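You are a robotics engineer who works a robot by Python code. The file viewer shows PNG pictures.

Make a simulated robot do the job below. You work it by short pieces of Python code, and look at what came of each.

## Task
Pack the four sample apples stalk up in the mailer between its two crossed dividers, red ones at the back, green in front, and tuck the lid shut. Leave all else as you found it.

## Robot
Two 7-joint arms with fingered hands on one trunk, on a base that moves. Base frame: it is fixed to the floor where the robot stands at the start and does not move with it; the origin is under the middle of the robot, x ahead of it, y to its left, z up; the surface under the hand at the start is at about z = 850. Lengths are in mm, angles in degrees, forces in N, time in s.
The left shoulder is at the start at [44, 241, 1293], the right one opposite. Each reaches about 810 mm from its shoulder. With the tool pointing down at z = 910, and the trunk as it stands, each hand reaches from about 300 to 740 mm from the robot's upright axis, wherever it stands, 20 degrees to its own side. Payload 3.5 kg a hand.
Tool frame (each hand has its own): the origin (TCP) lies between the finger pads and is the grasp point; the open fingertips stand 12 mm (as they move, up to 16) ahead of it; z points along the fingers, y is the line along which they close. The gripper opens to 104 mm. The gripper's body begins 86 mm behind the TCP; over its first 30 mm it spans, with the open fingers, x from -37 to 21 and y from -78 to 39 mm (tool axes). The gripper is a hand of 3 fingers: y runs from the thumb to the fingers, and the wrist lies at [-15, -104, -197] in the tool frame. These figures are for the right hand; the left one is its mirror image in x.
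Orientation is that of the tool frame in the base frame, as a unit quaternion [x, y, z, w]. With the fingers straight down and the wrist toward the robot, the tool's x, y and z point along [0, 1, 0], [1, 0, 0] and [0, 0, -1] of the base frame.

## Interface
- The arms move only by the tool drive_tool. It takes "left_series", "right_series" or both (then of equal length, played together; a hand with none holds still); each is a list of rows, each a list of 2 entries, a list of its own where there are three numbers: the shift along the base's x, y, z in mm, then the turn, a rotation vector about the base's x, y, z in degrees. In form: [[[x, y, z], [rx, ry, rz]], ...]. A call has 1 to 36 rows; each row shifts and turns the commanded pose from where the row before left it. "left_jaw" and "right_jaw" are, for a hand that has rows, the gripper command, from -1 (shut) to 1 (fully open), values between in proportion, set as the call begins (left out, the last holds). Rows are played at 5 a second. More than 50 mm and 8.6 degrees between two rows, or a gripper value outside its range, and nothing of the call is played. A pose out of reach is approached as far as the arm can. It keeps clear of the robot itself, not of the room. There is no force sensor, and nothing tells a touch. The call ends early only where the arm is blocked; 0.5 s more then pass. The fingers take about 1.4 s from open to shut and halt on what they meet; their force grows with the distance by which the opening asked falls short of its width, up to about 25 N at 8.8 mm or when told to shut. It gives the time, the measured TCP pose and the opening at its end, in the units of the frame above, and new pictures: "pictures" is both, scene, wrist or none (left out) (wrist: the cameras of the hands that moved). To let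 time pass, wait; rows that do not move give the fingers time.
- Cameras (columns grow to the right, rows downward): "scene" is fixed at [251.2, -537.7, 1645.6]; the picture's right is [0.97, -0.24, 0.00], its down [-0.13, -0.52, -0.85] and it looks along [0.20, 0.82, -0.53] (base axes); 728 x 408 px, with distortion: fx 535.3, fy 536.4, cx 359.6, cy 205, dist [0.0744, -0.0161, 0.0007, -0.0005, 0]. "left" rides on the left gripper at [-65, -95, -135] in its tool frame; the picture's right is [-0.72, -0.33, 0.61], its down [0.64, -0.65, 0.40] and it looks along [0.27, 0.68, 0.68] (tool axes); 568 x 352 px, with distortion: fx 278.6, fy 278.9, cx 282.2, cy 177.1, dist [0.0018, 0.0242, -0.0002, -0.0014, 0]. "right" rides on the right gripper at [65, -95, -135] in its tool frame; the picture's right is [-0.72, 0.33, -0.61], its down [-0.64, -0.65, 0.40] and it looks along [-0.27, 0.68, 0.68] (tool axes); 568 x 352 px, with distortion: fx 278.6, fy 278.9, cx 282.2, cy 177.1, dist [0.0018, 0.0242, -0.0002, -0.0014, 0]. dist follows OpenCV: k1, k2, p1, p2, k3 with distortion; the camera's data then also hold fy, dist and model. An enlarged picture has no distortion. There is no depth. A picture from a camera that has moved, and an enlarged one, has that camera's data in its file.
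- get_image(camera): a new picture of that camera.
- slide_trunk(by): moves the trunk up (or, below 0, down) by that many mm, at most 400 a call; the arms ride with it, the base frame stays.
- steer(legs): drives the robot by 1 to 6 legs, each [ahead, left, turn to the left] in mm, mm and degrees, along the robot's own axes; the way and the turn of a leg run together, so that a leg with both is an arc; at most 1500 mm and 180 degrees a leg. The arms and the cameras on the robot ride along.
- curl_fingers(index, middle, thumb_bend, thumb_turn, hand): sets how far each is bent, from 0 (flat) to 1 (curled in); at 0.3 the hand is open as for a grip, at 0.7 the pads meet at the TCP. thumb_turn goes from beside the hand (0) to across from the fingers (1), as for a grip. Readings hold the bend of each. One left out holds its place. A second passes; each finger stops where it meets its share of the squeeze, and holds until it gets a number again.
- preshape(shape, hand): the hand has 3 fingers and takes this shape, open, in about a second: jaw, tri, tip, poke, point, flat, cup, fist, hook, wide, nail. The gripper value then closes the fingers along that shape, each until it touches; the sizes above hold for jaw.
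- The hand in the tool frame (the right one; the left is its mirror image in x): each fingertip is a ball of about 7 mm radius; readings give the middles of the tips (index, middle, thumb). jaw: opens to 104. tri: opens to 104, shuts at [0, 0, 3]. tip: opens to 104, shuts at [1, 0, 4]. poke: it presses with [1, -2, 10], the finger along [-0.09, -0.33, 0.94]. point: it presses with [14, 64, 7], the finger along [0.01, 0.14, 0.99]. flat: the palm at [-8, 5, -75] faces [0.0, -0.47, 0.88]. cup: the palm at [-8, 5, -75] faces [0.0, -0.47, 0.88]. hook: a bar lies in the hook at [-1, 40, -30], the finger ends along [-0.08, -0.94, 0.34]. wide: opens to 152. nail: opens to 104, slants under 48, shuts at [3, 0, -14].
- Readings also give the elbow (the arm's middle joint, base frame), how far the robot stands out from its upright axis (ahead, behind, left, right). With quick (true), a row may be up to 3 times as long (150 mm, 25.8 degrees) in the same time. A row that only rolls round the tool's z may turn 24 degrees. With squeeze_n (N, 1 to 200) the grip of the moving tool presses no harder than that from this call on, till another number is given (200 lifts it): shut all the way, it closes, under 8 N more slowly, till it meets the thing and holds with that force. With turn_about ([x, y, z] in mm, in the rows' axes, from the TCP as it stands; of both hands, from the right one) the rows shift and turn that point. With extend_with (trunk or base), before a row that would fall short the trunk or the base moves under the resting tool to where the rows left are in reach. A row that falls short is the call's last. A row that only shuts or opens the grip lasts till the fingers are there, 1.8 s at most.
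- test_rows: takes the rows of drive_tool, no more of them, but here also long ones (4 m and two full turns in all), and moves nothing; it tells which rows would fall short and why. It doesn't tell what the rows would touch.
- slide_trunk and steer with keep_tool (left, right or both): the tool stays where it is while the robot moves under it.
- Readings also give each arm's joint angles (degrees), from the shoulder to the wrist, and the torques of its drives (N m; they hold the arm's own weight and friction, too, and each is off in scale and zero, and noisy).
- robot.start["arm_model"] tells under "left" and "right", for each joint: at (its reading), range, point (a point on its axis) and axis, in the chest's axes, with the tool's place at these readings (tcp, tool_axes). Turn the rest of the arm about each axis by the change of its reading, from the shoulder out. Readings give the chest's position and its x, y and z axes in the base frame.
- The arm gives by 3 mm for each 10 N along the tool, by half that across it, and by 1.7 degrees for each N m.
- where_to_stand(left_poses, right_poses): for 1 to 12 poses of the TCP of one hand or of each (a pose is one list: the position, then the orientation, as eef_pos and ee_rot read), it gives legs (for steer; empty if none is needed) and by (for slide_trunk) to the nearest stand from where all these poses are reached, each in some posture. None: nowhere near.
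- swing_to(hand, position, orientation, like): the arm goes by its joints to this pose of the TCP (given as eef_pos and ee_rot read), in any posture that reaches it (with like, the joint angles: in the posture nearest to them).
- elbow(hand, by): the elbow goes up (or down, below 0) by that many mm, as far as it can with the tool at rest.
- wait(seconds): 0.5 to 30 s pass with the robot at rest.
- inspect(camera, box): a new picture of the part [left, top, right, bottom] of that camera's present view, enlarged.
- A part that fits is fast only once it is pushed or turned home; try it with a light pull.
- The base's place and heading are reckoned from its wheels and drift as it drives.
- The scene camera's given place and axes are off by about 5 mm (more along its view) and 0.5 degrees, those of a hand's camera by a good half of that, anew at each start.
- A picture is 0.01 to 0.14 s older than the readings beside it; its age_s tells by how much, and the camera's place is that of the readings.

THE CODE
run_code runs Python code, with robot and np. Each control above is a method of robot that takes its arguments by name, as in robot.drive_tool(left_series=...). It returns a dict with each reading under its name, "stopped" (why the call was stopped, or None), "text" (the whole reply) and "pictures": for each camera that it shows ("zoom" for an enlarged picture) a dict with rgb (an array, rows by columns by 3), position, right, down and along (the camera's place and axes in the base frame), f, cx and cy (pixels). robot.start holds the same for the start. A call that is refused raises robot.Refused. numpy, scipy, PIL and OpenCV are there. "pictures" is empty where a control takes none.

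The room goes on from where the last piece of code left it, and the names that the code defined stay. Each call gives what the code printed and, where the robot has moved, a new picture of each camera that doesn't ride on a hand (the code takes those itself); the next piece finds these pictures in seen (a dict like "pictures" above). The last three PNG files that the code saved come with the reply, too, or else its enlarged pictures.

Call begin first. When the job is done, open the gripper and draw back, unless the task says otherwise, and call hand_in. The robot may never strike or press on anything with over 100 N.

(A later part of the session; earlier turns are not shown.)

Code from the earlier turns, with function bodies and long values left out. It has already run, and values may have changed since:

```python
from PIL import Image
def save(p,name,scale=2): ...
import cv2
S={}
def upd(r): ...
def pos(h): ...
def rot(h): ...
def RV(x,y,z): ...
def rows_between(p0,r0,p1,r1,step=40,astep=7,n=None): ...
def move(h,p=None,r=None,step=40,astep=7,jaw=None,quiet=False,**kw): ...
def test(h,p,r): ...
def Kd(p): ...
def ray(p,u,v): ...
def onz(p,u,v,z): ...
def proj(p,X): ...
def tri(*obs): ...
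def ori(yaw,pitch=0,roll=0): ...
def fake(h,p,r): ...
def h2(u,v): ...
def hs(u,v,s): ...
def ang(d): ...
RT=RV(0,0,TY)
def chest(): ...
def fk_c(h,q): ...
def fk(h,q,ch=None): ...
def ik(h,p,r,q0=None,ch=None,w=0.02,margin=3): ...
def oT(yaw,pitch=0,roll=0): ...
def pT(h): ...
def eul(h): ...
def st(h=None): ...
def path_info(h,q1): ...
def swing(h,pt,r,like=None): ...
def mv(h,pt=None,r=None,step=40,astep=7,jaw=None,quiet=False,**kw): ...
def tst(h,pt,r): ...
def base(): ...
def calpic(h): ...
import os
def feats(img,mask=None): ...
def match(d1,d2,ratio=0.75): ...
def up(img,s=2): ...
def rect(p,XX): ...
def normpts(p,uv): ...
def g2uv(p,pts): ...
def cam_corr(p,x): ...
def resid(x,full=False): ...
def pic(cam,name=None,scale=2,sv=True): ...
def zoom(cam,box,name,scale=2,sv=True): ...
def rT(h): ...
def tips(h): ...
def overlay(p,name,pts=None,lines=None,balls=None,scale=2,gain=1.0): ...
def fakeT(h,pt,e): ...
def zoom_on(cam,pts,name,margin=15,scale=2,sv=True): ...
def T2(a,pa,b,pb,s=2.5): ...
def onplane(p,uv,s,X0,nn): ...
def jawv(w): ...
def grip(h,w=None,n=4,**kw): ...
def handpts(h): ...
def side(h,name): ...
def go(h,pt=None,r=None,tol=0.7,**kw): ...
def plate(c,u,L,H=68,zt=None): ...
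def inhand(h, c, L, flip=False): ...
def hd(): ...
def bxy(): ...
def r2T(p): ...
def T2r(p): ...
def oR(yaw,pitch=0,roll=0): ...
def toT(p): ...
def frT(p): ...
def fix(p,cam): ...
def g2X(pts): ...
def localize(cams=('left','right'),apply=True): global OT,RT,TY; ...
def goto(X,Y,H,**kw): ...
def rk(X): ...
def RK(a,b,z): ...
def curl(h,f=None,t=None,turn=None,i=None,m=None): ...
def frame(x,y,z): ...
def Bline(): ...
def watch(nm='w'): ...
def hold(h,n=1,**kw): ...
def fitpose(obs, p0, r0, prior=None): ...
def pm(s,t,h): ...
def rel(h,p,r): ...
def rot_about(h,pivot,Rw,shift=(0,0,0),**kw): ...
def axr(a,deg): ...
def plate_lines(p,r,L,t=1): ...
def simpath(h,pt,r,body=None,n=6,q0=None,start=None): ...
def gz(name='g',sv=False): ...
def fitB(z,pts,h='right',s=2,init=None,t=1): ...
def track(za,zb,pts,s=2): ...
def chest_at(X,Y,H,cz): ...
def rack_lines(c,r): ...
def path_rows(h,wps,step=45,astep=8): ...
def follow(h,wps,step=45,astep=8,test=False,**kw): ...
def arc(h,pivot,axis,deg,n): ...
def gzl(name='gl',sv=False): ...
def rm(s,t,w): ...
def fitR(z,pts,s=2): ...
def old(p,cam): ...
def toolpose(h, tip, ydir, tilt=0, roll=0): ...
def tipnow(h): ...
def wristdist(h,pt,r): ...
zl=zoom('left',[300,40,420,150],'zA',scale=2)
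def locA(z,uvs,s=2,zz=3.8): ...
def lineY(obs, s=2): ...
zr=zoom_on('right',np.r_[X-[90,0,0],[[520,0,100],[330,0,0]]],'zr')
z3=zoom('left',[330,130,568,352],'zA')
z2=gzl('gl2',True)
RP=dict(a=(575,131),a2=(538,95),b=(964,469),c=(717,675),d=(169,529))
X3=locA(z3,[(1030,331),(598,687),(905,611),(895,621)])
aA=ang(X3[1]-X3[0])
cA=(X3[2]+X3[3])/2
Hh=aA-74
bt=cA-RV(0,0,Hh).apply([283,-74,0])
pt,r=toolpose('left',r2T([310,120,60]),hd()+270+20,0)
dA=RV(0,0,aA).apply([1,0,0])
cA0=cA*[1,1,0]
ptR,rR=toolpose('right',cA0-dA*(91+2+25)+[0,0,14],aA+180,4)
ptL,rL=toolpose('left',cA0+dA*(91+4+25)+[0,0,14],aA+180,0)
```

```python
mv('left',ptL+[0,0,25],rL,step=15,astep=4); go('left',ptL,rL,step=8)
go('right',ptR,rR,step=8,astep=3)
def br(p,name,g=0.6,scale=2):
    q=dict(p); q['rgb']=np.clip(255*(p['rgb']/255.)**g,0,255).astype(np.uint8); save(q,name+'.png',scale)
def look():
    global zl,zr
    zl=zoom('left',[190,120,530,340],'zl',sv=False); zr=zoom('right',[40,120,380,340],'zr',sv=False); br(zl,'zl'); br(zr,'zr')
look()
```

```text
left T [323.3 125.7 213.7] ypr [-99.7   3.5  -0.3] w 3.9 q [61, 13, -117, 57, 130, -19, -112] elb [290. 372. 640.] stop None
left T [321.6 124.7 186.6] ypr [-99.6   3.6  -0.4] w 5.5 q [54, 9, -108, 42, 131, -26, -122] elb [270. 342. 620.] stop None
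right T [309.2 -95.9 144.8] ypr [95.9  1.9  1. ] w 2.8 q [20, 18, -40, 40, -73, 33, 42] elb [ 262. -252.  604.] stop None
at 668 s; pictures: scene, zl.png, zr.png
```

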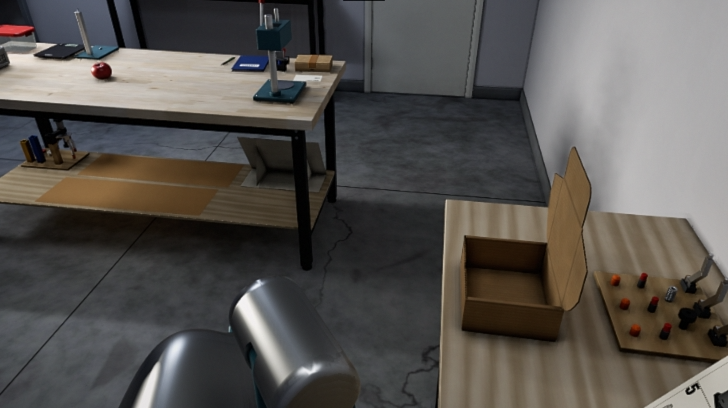

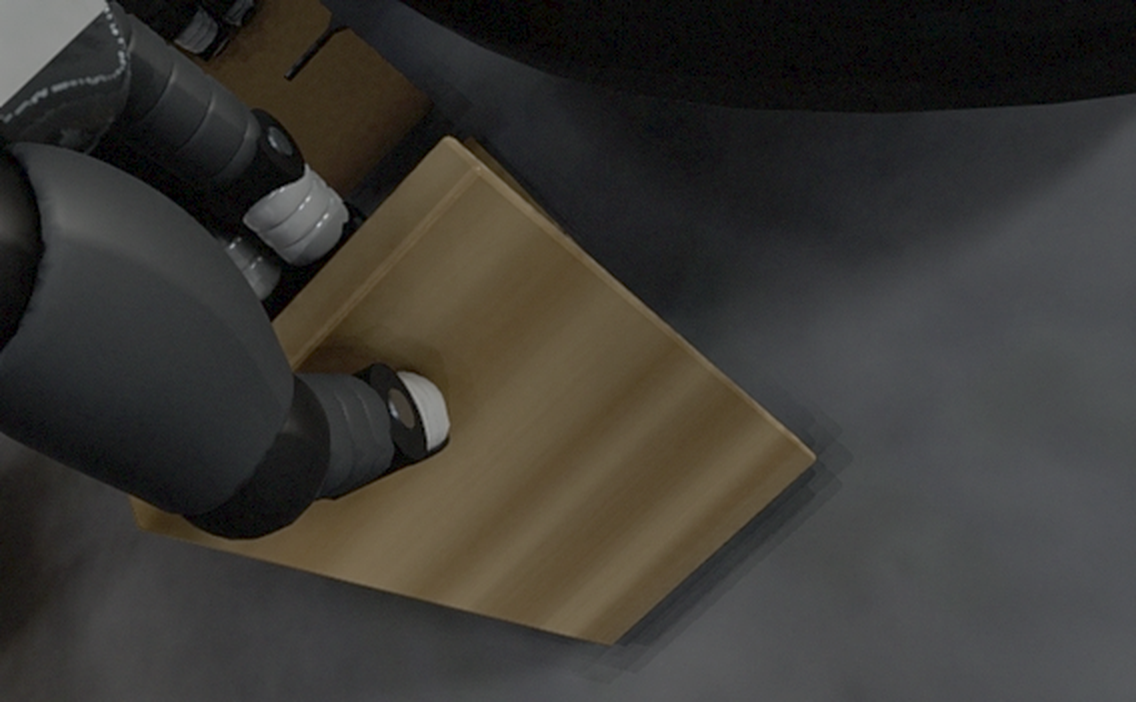

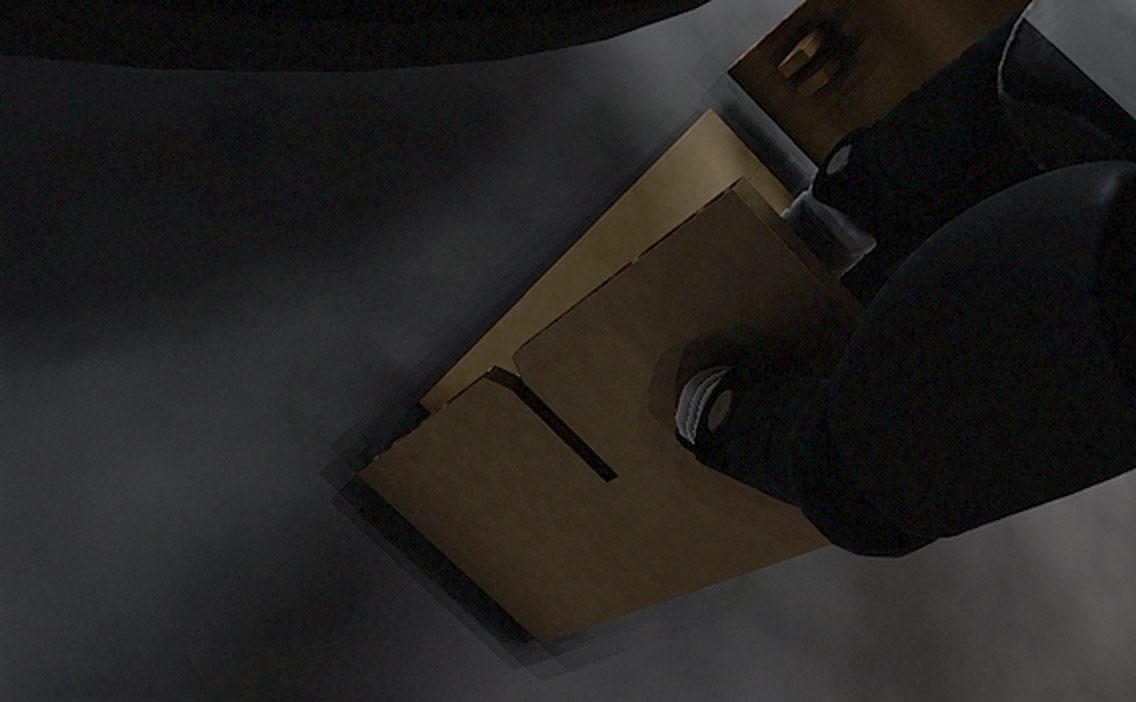

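```python
HB=fitB(zr,dict(a=(732,187),b=(513,359),c=(486,375),d=(606,483),e=(357,473),g=(546,644)))
HR_=fitR(zl,dict(a=(483,167),a2=(449,136),b=(817,459),c=(613,645),d=(138,528)))
print(tipnow('right')[0],tipnow('left')[0])
locA(zr,[(711,109),(418,403)]); locA(zl,[(472,138)])
print(cA0+dA*91+34*np.array([-dA[1],dA[0],0]),cA0-dA*91+34*np.array([-dA[1],dA[0],0]))
def both(dl,dr=None,n=None,step=10,test=False,rl=(0,0,0),rr=(0,0,0),quiet=False):
    dr=dl if dr is None else dr; dl=RT.apply(np.array(dl,float)); dr=RT.apply(np.array(dr,float))
    n=n or int(np.ceil(max(np.linalg.norm(dl),np.linalg.norm(dr),1)/step))
    kw=dict(left_series=[[(dl/n).tolist(),(RT.apply(np.array(rl,float))/n).tolist()]]*n,right_series=[[(dr/n).tolist(),(RT.apply(np.array(rr,float))/n).tolist()]]*n)
    if test: print(robot.test_rows(**kw)['text']); return
    t0=S['time']; res=upd(robot.drive_tool(**kw)); bad=[l for l in res['text'].split('\n') if 'reach' in l]
    if not quiet or bad: print('rows',n,'time',round(S['time']-t0,1),bad,'gap',pT('left')-pT('right')); st()
both([0,0,60],step=6)
both([0,0,180],step=10)
both([280,0,0],test=True)
```

```text
fit rms 0.92 max 1.8
in hand: centre [-3.23 -8.84 46.11] long [-0.  -0.1  1. ] width [0.99 0.16 0.02] tip [ -3.5  -16.89 126.7 ]
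fit rms 1.28 max 2.3
rack in hand: centre [-1.73 -8.35 74.25] long [-0.   -0.06  1.  ] width [-0.99  0.17  0.01] tip [ -1.77 -13.87 172.1 ]
[[ 311.76 -108.3    17.56]
 [ 277.82 -106.4    17.67]
 [ 345.71 -110.2    17.45]] [[319.26 128.18  14.19]
 [275.76 128.24  14.54]
 [362.76 128.12  13.84]]
[[285.43 104.22   3.8 ]
 [277.31 -78.78   3.8 ]]
[[275.15 -77.9    3.8 ]]
[286.41 101.74   0.  ] [279.2  -80.12   0.  ]
rows 10 time 2.4 [] gap [ 13.59 220.91  41.7 ]
left T [321.8 125.8 247.6] ypr [-99.7   3.6  -0.1] w 5.3 q [70, 16, -127, 70, 129, -11, -102] elb [321. 393. 666.] stop None
right T [308.2 -95.1 205.9] ypr [96.  2.  1.] w 1.9 q [16, 34, -52, 71, -86, 23, 73] elb [ 256. -327.  632.] stop None
rows 18 time 5.4 [] gap [ 14.75 219.99  42.1 ]
left T [323.8 125.  427.1] ypr [-99.6   3.6  -0.5] w 4.8 q [53, 38, -80, 117, 60, -54, -46] elb [222. 479. 668.] stop None
right T [309.1 -95.  385. ] ypr [96.   1.9  1. ] w 1.9 q [-2, 56, -39, 123, -132, 33, 131] elb [ 245. -425.  724.] stop None
every row is in reach
left fingertips at the last pose, as now bent (base frame): [[590.0, -127.0, 424.0], [605.0, -133.0, 424.0], [607.0, -112.0, 423.0]]
right fingertips at the last pose, as now bent (base frame): [[496.0, -313.0, 382.0], [511.0, -321.0, 381.0], [496.0, -329.0, 383.0]]
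at 676 s; pictures: scene
```

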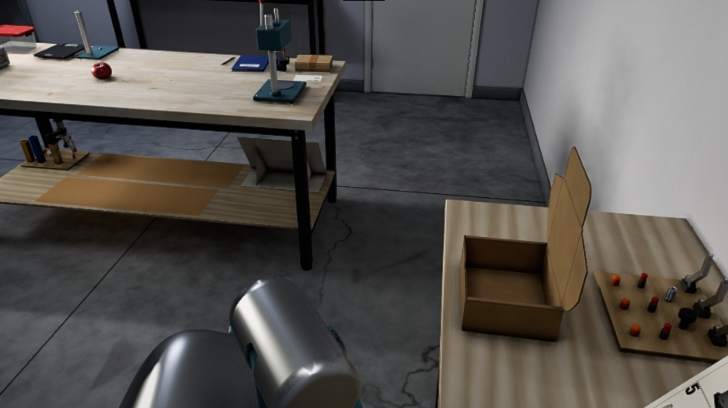

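```python
both([140,0,0],step=12); both([140,0,0],step=12)
pic('left','l10'); pic('right','r10')
both([-280,0,0],step=15)
both([0,0,-90]); both([0,0,-90]); both([0,0,-55],step=6)
```

```text
rows 12 time 2.9 [] gap [ 12.86 220.59  42.5 ]
left T [461.8 124.3 427.1] ypr [-99.7   3.7  -0.5] w 4.8 q [66, 24, -73, 90, 79, -60, -63] elb [302. 430. 678.] stop None
right T [449.  -96.3 384.6] ypr [96.   2.   1.2] w 1.9 q [23, 54, -40, 109, -106, 44, 117] elb [ 322. -396.  703.] stop None
rows 12 time 2.9 [] gap [ 11.25 219.26  41.9 ]
left T [599.5 123.8 425.6] ypr [-99.7   3.7  -0.5] w 5.5 q [79, 0, -66, 41, 90, -69, -89] elb [392. 326. 716.] stop None
right T [588.3 -95.5 383.7] ypr [96.   2.2  1. ] w 1.9 q [45, 42, -39, 81, -94, 60, 103] elb [ 393. -339.  678.] stop None
rows 19 time 4.3 [] gap [ 14.73 219.76  42.5 ]
left T [321.2 124.7 426.3] ypr [-99.7   3.5  -0.3] w 5.5 q [53, 38, -79, 117, 59, -54, -46] elb [222. 478. 664.] stop None
right T [306.4 -95.1 383.8] ypr [95.9  1.9  1.1] w 3.2 q [-2, 56, -39, 123, -132, 32, 131] elb [ 251. -425.  727.] stop None
rows 9 time 2.4 [] gap [ 13.6  218.09  41.6 ]
left T [320.4 122.4 336.8] ypr [-99.7   3.7  -0.3] w 5.4 q [49, 32, -82, 97, 64, -44, -62] elb [217. 447. 645.] stop None
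right T [306.8 -95.7 295.2] ypr [96.   2.2  1. ] w 2.4 q [10, 48, -51, 100, -117, 23, 113] elb [ 261. -390.  683.] stop None
rows 9 time 2.2 [] gap [ 12.73 219.89  40.7 ]
left T [320.3 124.3 246.3] ypr [-99.6   3.8  -0.4] w 5.4 q [46, 22, -83, 71, 79, -36, -86] elb [223. 398. 623.] stop None
right T [307.5 -95.6 205.6] ypr [96.   2.2  1. ] w 2.4 q [16, 35, -54, 72, -84, 21, 73] elb [ 262. -331.  637.] stop None
rows 10 time 3.0 [] gap [ 13.17 219.86  42.1 ]
left T [321.6 123.6 191.8] ypr [-99.9   3.6  -0.4] w 5.5 q [43, 11, -76, 46, 91, -37, -110] elb [225. 341. 606.] stop None
right T [308.4 -96.2 149.7] ypr [96.  2.  1.] w 2.5 q [20, 20, -44, 45, -71, 31, 45] elb [ 259. -262.  604.] stop None
at 693 s; pictures: scene, l10.png, r10.png
```

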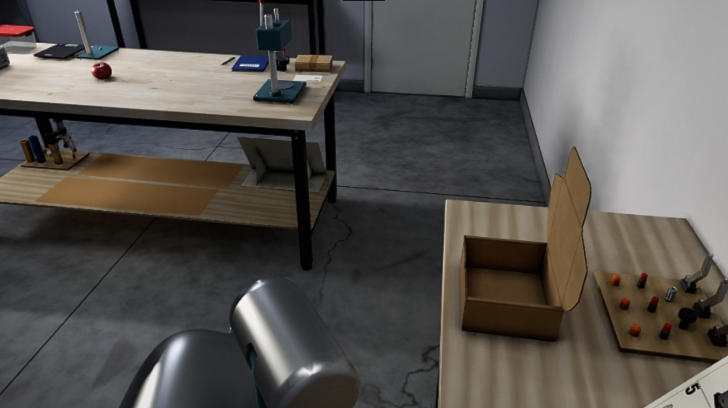

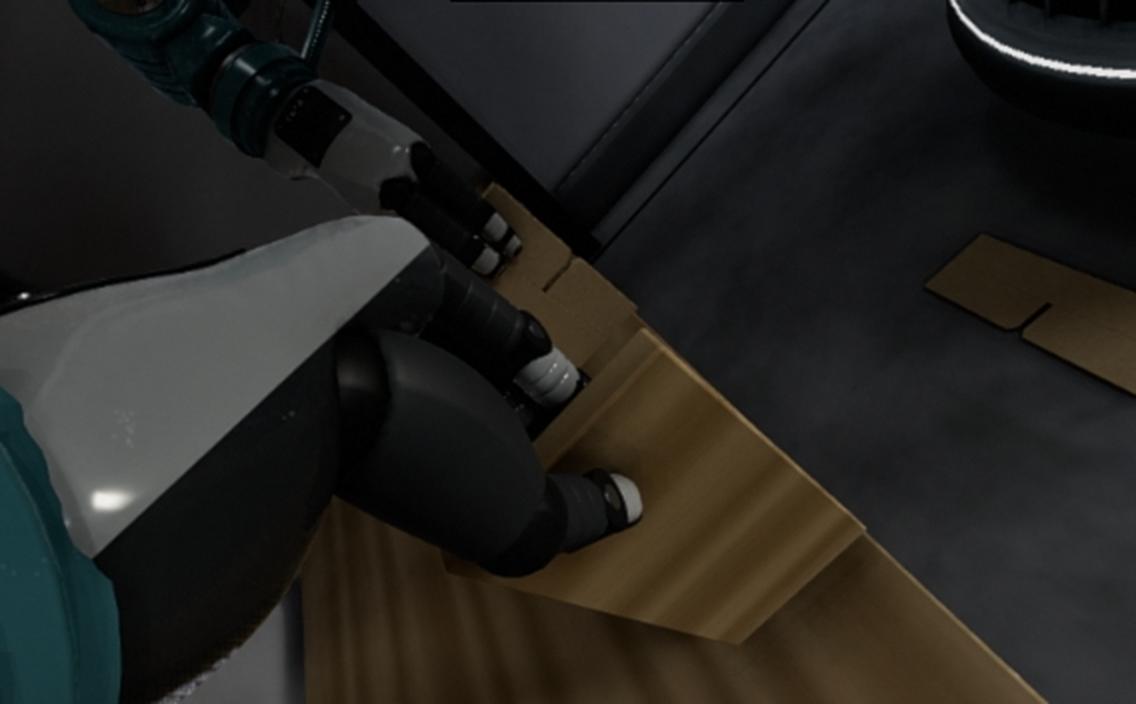

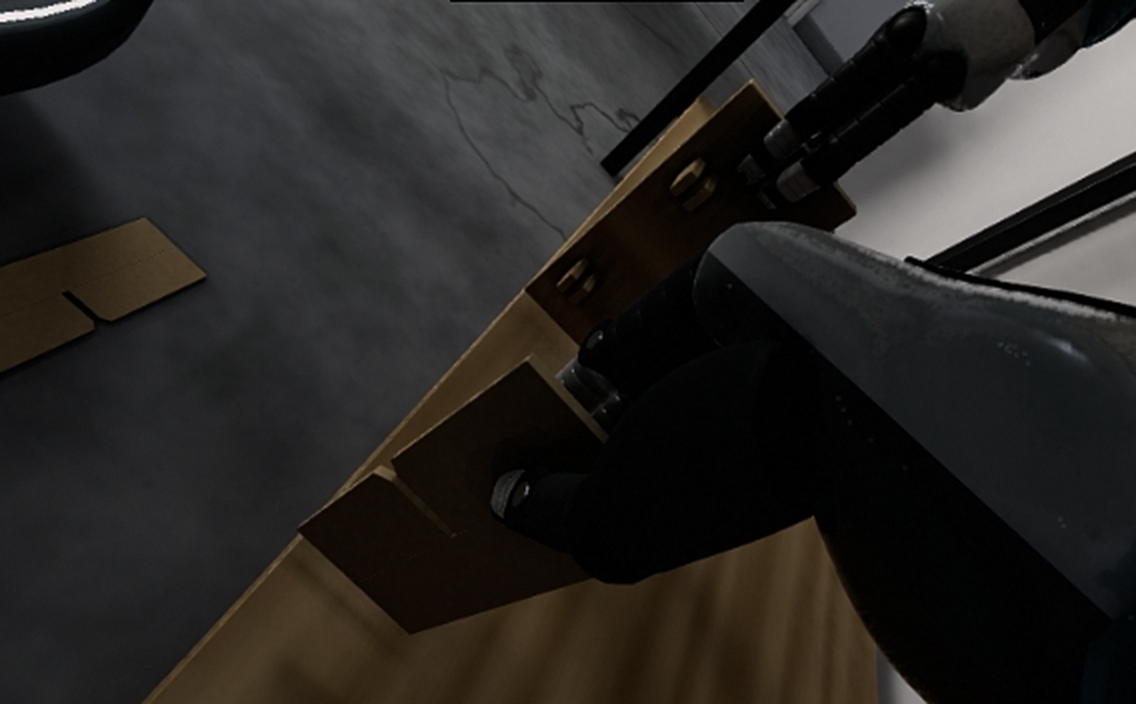

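```python
def shift(za,zb,uv,half=22,s=2,R=10):
    u,v=[int(round(x)) for x in hs(*uv,s)]
    g0=cv2.cvtColor(za['rgb'],cv2.COLOR_RGB2GRAY).astype(np.float32); g1=cv2.cvtColor(zb['rgb'],cv2.COLOR_RGB2GRAY).astype(np.float32)
    t=g0[v-half:v+half,u-half:u+half]; w=g1[v-half-R:v+half+R,u-half-R:u+half+R]
    m=cv2.matchTemplate(w,t,cv2.TM_CCOEFF_NORMED); _,mx,_,(x,y)=cv2.minMaxLoc(m)
    def sub(a,b,c): return 0.5*(a-c)/(a-2*b+c) if (a-2*b+c)<0 else 0
    dx=sub(m[y,x-1],m[y,x],m[y,x+1]) if 0<x<2*R else 0; dy=sub(m[y-1,x],m[y,x],m[y+1,x]) if 0<y<2*R else 0
    return np.round([x-R+dx,y-R+dy,mx],2)
go('right',[ptR[0],ptR[1],139],rR,step=3)
look(); zr0=zr
for zz in (136,134,132.5,131,129.5,128):
    mv('right',[ptR[0],ptR[1],zz],rR,quiet=True); z=zoom('right',[40,120,380,340],'zr',sv=False)
    s1=shift(zr0,z,(600,470)); s2=shift(zr0,z,(735,190),14); print(pT('right'),s1,s2,S['right_joint angles'][3])
    if np.hypot(*s1[:2])>1.0 or np.hypot(*s2[:2])>1.2: break
look()
```

```text
right T [308.7 -95.9 139.3] ypr [96.  2.  1.] w 2.5 q [22, 16, -41, 36, -69, 34, 38] elb [ 268. -244.  600.] stop None
[308.13 -96.01 136.1 ] [-0.05  0.05  0.97] [0.06 0.03 0.98] 33.0
[308.92 -96.33 134.5 ] [0.76 1.14 0.95] [ 0.17 -1.79  0.96] 30.2
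at 696 s; pictures: scene, zl.png, zr.png
```

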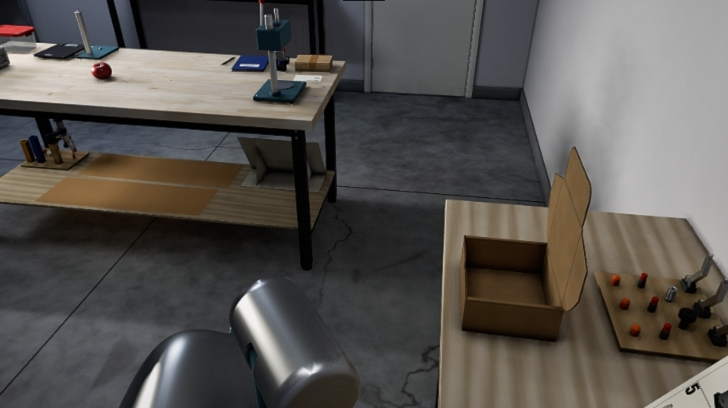

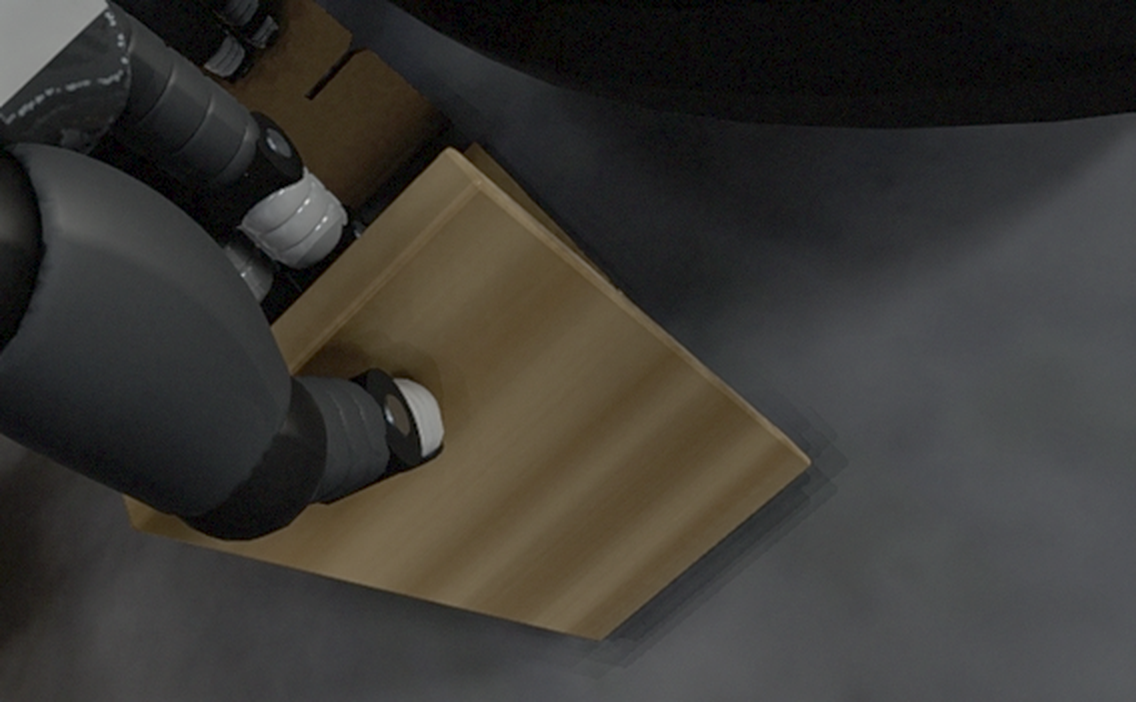

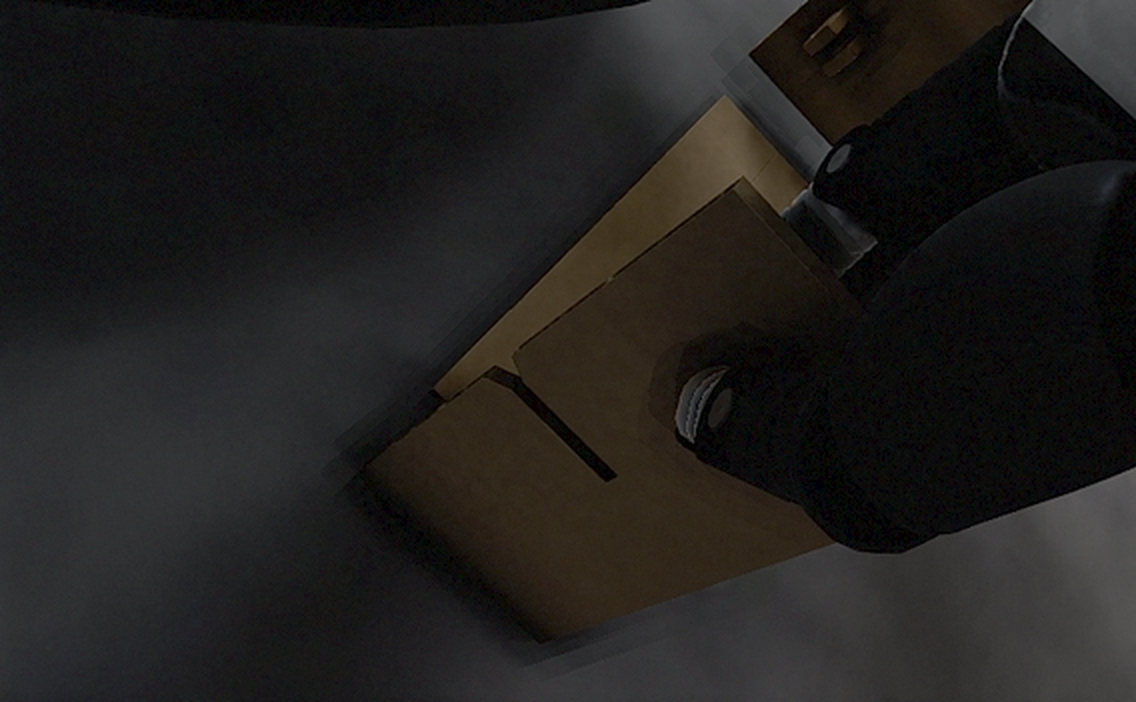

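```python
mv('right',pT('right')+[0,0,-1.2],rR,quiet=True); z=zoom('right',[40,120,380,340],'zr',sv=False)
print(pT('right'),shift(zr0,z,(600,470)),shift(zr0,z,(735,190),14))
mv('right',pT('right')+[0,0,3],rR,quiet=True); z=zoom('right',[40,120,380,340],'zr',sv=False)
print(pT('right'),shift(zr0,z,(600,470)),shift(zr0,z,(735,190),14))
HR_=fitR(zl,dict(a=(479,182),a2=(451,148),b=(812,463),c=(601,640),d=(133,528))); print(tipnow('left')[0])
ptL,rL=toolpose('left',cA0+dA*(91+4+25)+[0,0,10],aA+180,0)
go('left',ptL,rL,step=4); look(); zl0=zl
for zz in (179.5,178,176.8,175.6,174.4,173.2):
    mv('left',[ptL[0],ptL[1],zz],rL,quiet=True); z=zoom('left',[190,120,530,340],'zl',sv=False)
    s1=shift(zl0,z,(470,170),18); s2=shift(zl0,z,(150,520),14); print(pT('left'),s1,s2,S['left_joint angles'][3])
    if np.hypot(*s1[:2])>1.2 or np.hypot(*s2[:2])>1.5: break
look()
```

```text
[308.15 -97.85 133.1 ] [2.   0.99 0.97] [-1.06 -2.32  0.92]
[309.72 -97.95 136.1 ] [0.04 0.02 0.96] [-0.   -1.07  0.98]
fit rms 1.03 max 2.2
rack in hand: centre [ 0.25 -8.99 75.  ] long [ 0.   -0.05  1.  ] width [-0.99  0.13  0.01] tip [  0.51 -13.95 172.87]
[[321.44 126.24  18.49]
 [277.97 127.76  18.72]
 [364.92 124.72  18.26]]
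left T [320.4 126.3 182.9] ypr [-100.3    3.1   -0. ] w 5.5 q [43, 8, -75, 41, 93, -37, -115] elb [229. 329. 604.] stop None
[319.74 123.94 179.6 ] [ 0.15 -0.25  0.97] [-0.02 -0.02  0.98] 37.8
[321.34 123.75 178.8 ] [-0.79 -1.16  0.98] [ 0.2  -0.18  0.98] 37.9
at 700 s; pictures: scene, zl.png, zr.png
```

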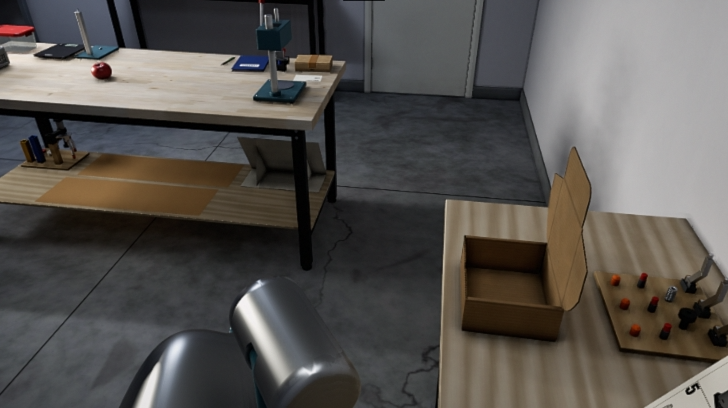

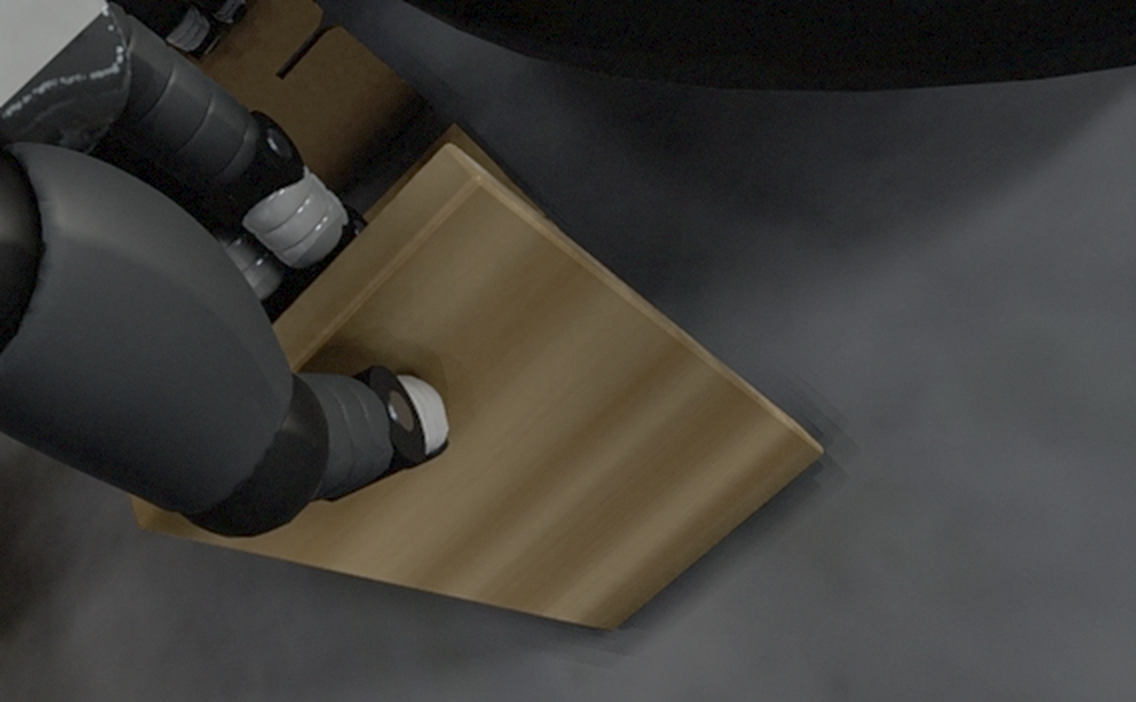

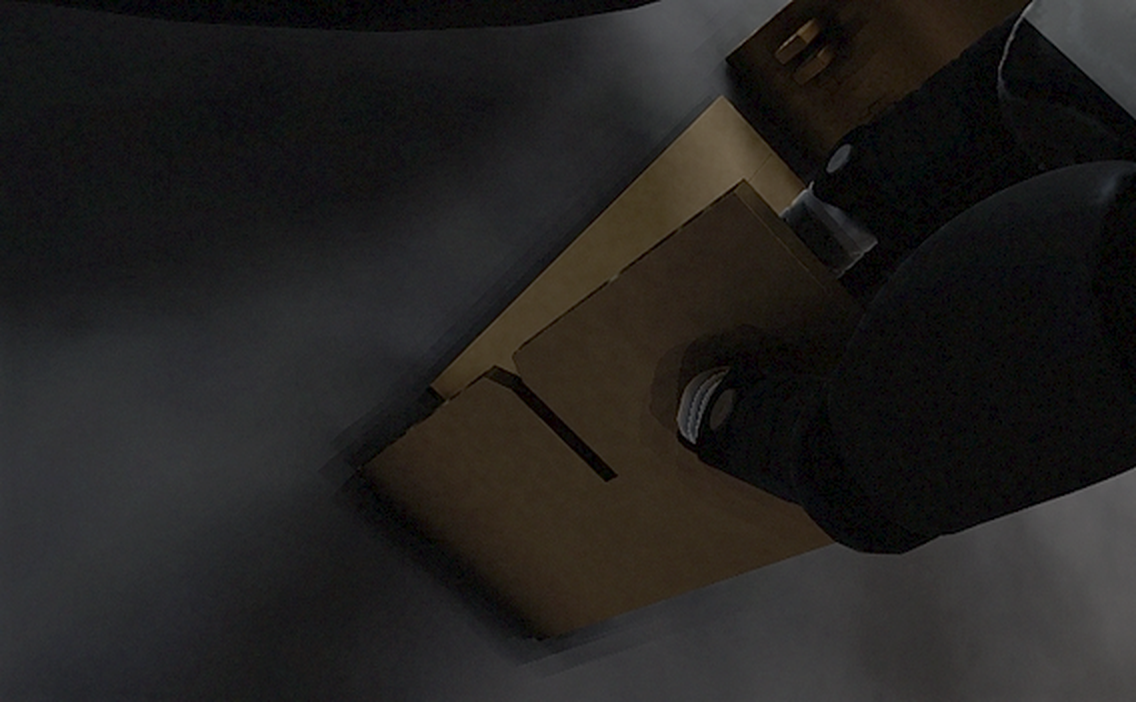

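```python
def closeups():
    a=zoom_on('right',[cA0+dA*91+[-45,0,0],cA0+dA*91+[0,0,0],cA0+dA*120+[-45,0,20],cA0+dA*70+[-45,0,0]],'ca',margin=6,sv=False)
    b=zoom_on('left',[cA0-dA*91+[-45,0,0],cA0-dA*91+[0,0,0],cA0-dA*110+[-45,0,20],cA0-dA*70+[-45,0,0]],'cb',margin=6,sv=False)
    c_=zoom('right',[130,215,230,300],'cc',sv=False); d=zoom('left',[190,120,530,340],'zl',sv=False)
    im=np.vstack([np.hstack([a['rgb'],b['rgb']]),np.hstack([c_['rgb'],d['rgb']])]); Image.fromarray(np.clip(255*(im/255.)**0.5,0,255).astype(np.uint8)).save('close.png')
go('left',[*(pT('left')-dA*19)[:2],178.3],rL,step=4,tol=0.5)
go('right',[*(pT('right')+dA*24)[:2],135.3],rR,step=4,tol=0.5)
closeups()
```

```text
left T [319.9 105.6 178.1] ypr [-100.     2.9    0. ] w 5.6 q [42, 4, -74, 36, 92, -36, -116] elb [233. 307. 604.] stop None
right T [310.7 -73.2 134.4] ypr [95.7  1.7  0.7] w 2.4 q [24, 13, -41, 32, -69, 32, 36] elb [ 273. -221.  594.] stop None
at 706 s; pictures: scene, close.png
```

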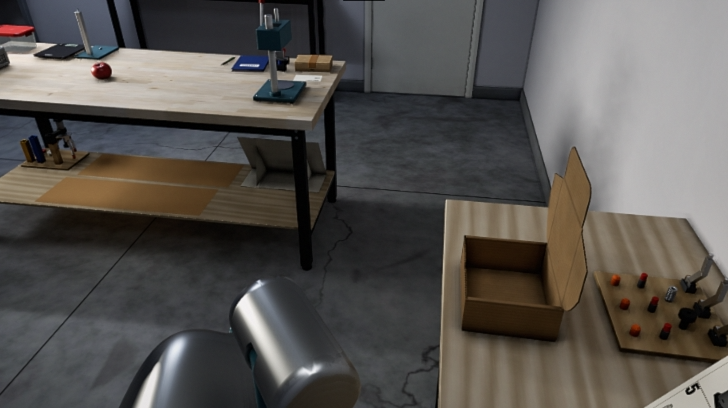

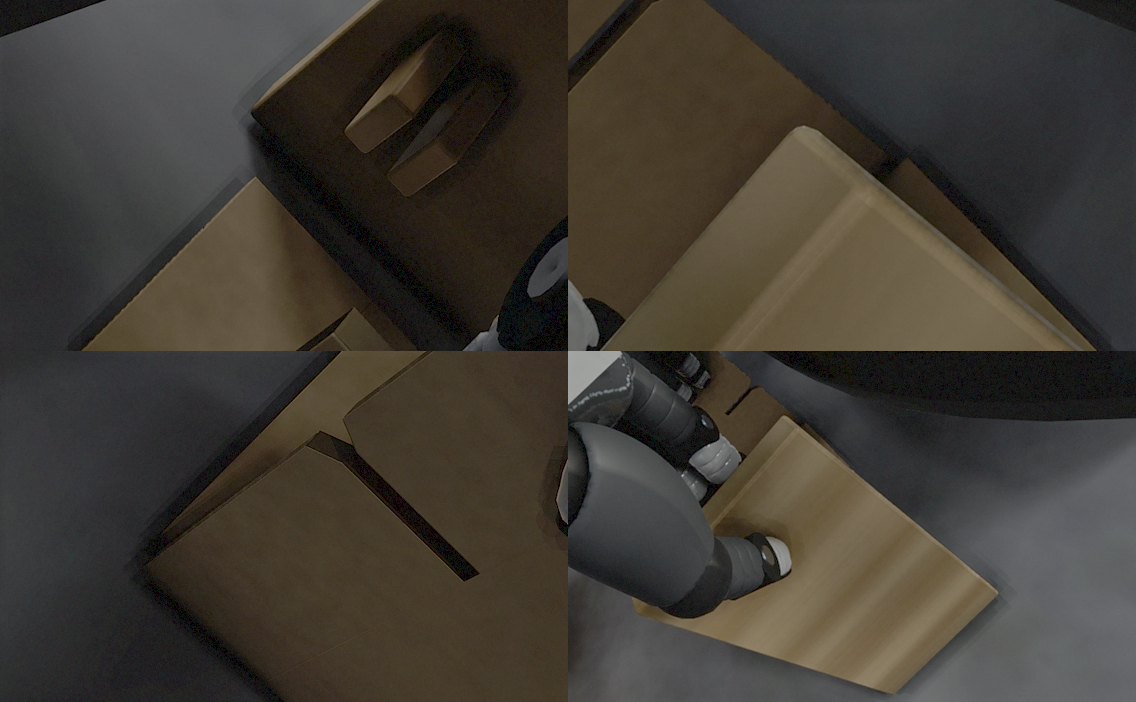

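```python
mv('left',pT('left')+[0,0,2.0],rL); closeups()
```

```text
left T [320.4 105.3 179.9] ypr [-99.9   2.9   0. ] w 5.4 q [42, 4, -74, 37, 92, -36, -115] elb [231. 308. 606.] stop None
at 706 s; pictures: scene, close.png
```

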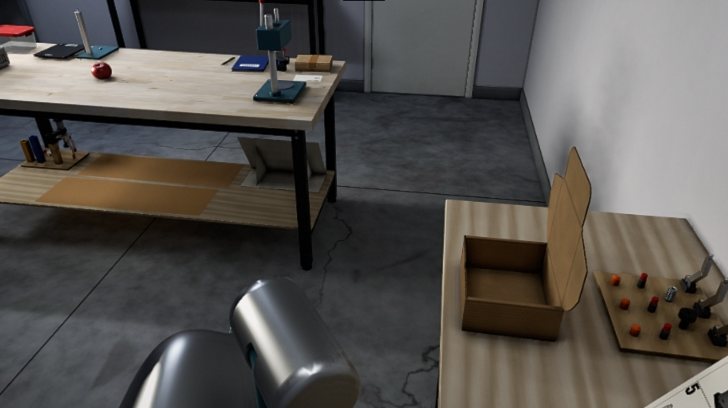

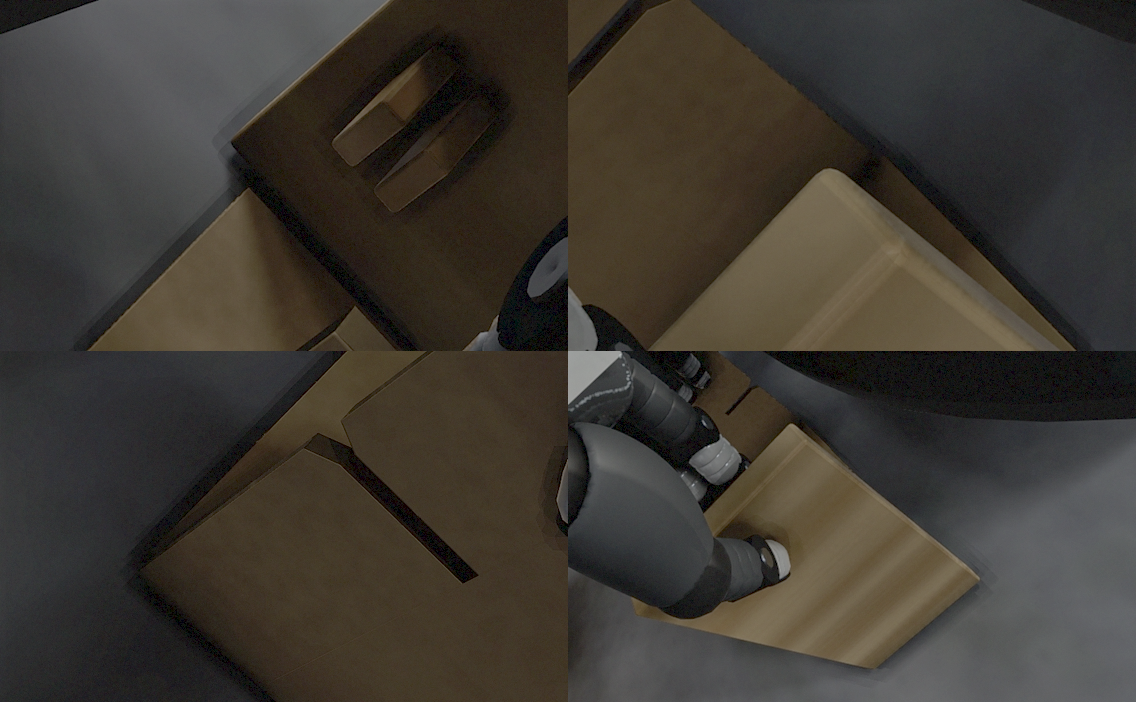

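```python
both(-dA*14+[0,0,-0.6],dA*11+[0,0,-0.5],n=5); closeups()
```

```text
rows 5 time 1.7 [] gap [  8.7  153.46  44.8 ]
left T [319.7  90.7 179. ] ypr [-99.9   2.9   0. ] w 5.4 q [42, 2, -74, 35, 91, -36, -115] elb [234. 299. 605.] stop None
right T [311.  -62.8 134.2] ypr [95.7  1.7  0.7] w 2.4 q [24, 12, -42, 32, -69, 31, 38] elb [ 272. -215.  596.] stop None
at 708 s; pictures: scene, close.png
```

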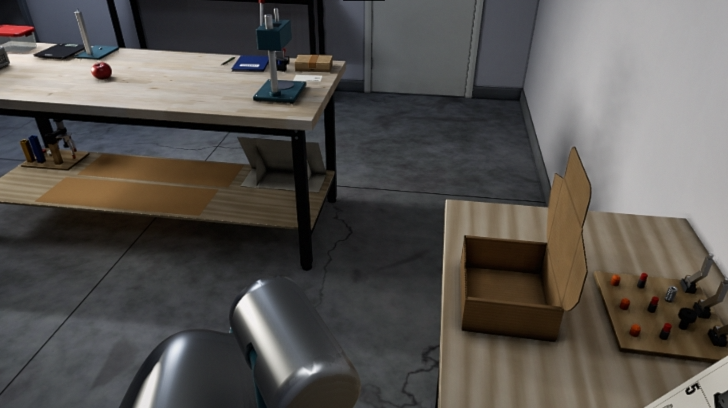

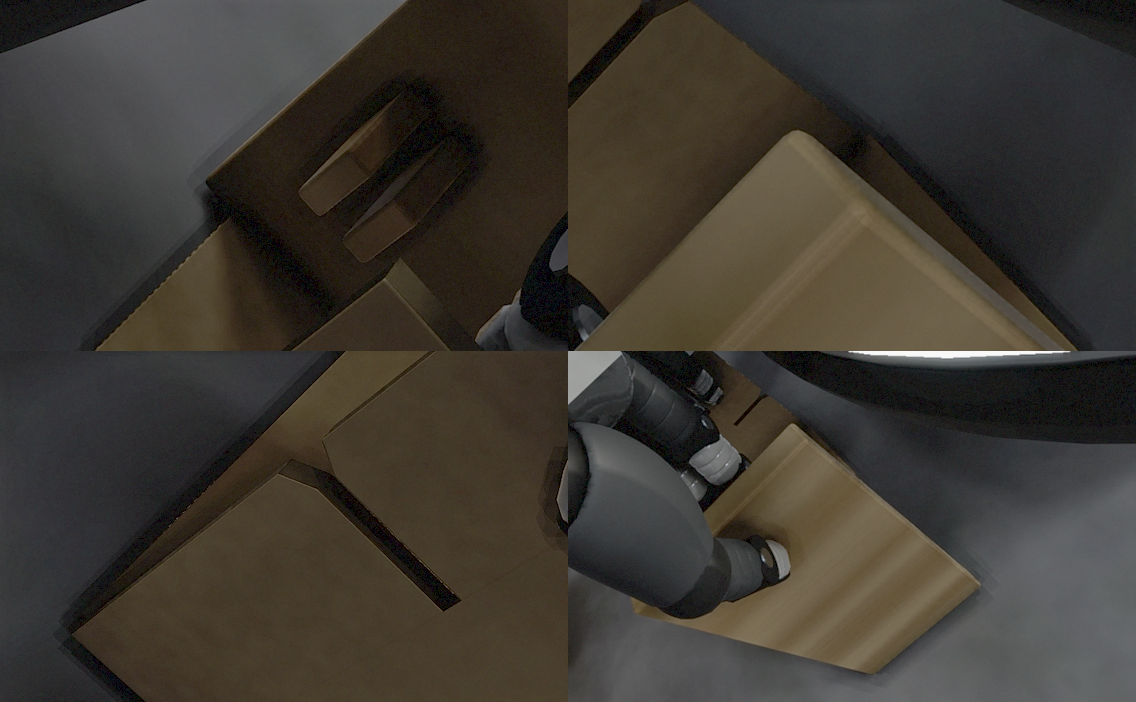

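```python
mv('right',pT('right')+[0,0,-2.6],rR)
closeups(); os.replace('close.png','close0.png')
both([0,0,15],n=5); closeups()
```

```text
right T [311.1 -62.5 131.2] ypr [96.2  2.3  0.7] w 3.0 q [26, 10, -40, 27, -68, 33, 33] elb [ 282. -204.  595.] stop None
rows 5 time 1.5 [] gap [  8.46 153.25  47.1 ]
left T [319.3  90.4 194.1] ypr [-100.     2.9    0. ] w 5.7 q [44, 7, -81, 45, 89, -34, -105] elb [231. 320. 606.] stop None
right T [310.8 -62.9 147. ] ypr [96.2  2.2  0.7] w 3.0 q [22, 16, -46, 41, -72, 29, 45] elb [ 269. -239.  602.] stop None
at 710 s; pictures: scene, close0.png, close.png
```

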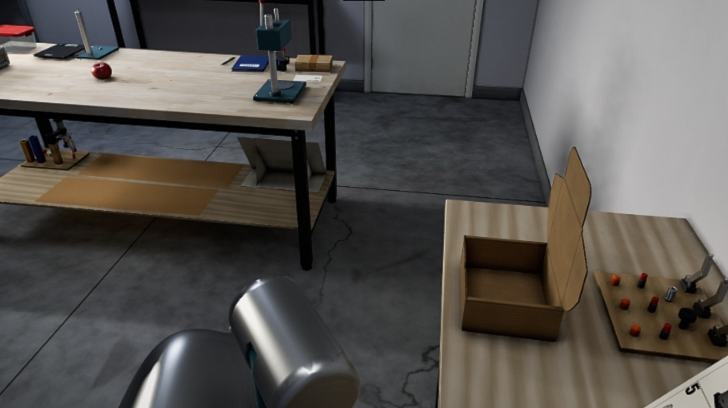

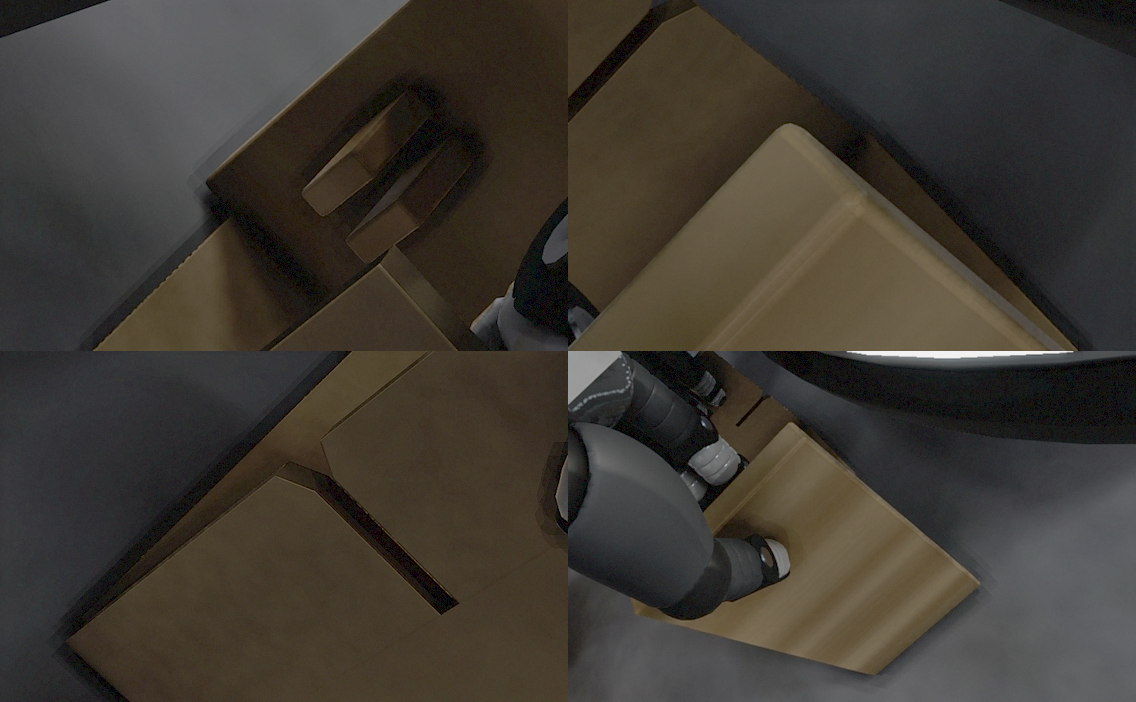

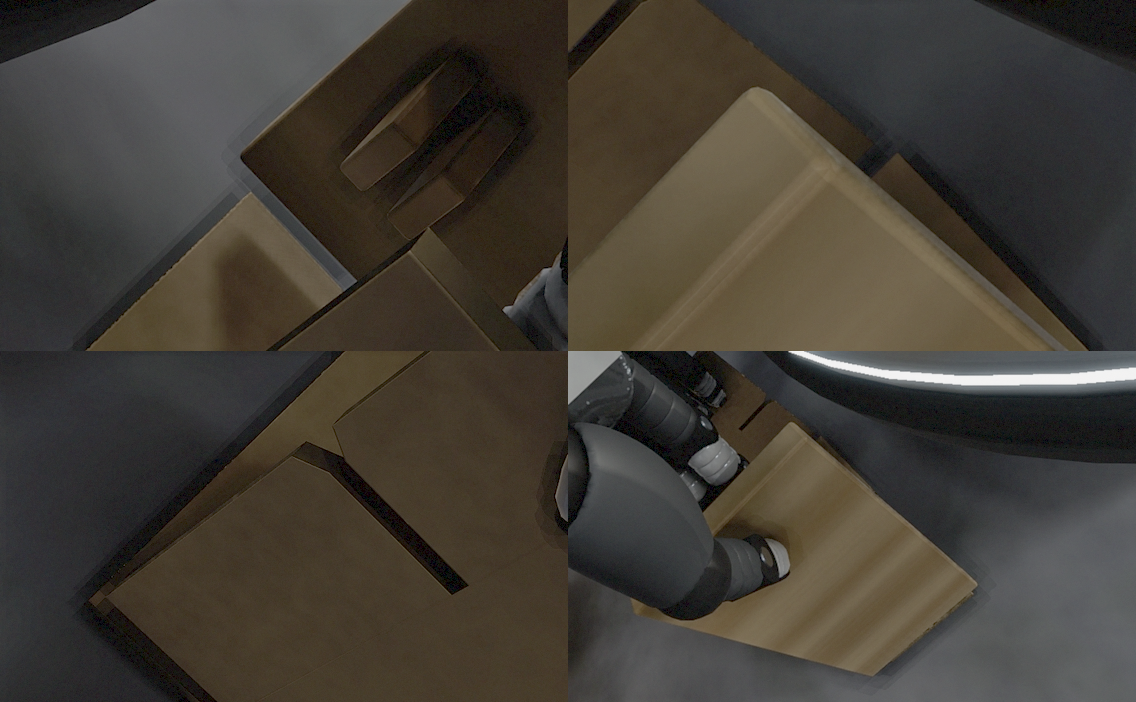

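```python
both(dA*35+[0,0,20],-dA*35+[0,0,20],n=5)
both([0,0,100]); both([0,0,110]); both([240,0,0],[300,0,0],step=15)
look()
```

```text
rows 5 time 1.4 [] gap [ 10.75 222.74  47.5 ]
left T [320.7 126.2 213.6] ypr [-100.     2.9   -0.1] w 5.7 q [45, 16, -82, 58, 86, -35, -98] elb [221. 370. 611.] stop None
right T [310.  -96.5 166.1] ypr [96.2  2.3  0.7] w 3.5 q [18, 25, -47, 53, -73, 28, 52] elb [ 260. -285.  618.] stop None
rows 10 time 2.3 [] gap [ 11.49 222.51  47.2 ]
left T [321.2 127.1 313. ] ypr [-100.     2.9   -0.1] w 5.7 q [50, 30, -85, 92, 66, -40, -64] elb [220. 442. 644.] stop None
right T [309.7 -95.4 265.8] ypr [96.2  2.2  0.7] w 3.5 q [17, 46, -60, 92, -107, 18, 105] elb [ 280. -377.  672.] stop None
rows 11 time 2.7 [] gap [ 11.22 222.39  48.5 ]
left T [320.8 126.  424. ] ypr [-100.     2.9    0. ] w 5.7 q [54, 38, -81, 117, 59, -53, -46] elb [227. 476. 669.] stop None
right T [309.6 -96.4 375.5] ypr [96.2  2.2  0.7] w 2.1 q [2, 57, -44, 120, -131, 29, 132] elb [ 261. -423.  725.] stop None
rows 20 time 4.6 [] gap [-49.3  223.29  49.3 ]
left T [560.5 126.  425.3] ypr [-100.     2.9   -0.1] w 3.7 q [75, 10, -71, 62, 88, -64, -79] elb [366. 368. 692.] stop None
right T [609.8 -97.3 376. ] ypr [96.3  2.3  0.8] w 2.2 q [51, 41, -44, 73, -90, 58, 98] elb [ 416. -326.  681.] stop None
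at 721 s; pictures: scene, zl.png, zr.png
```

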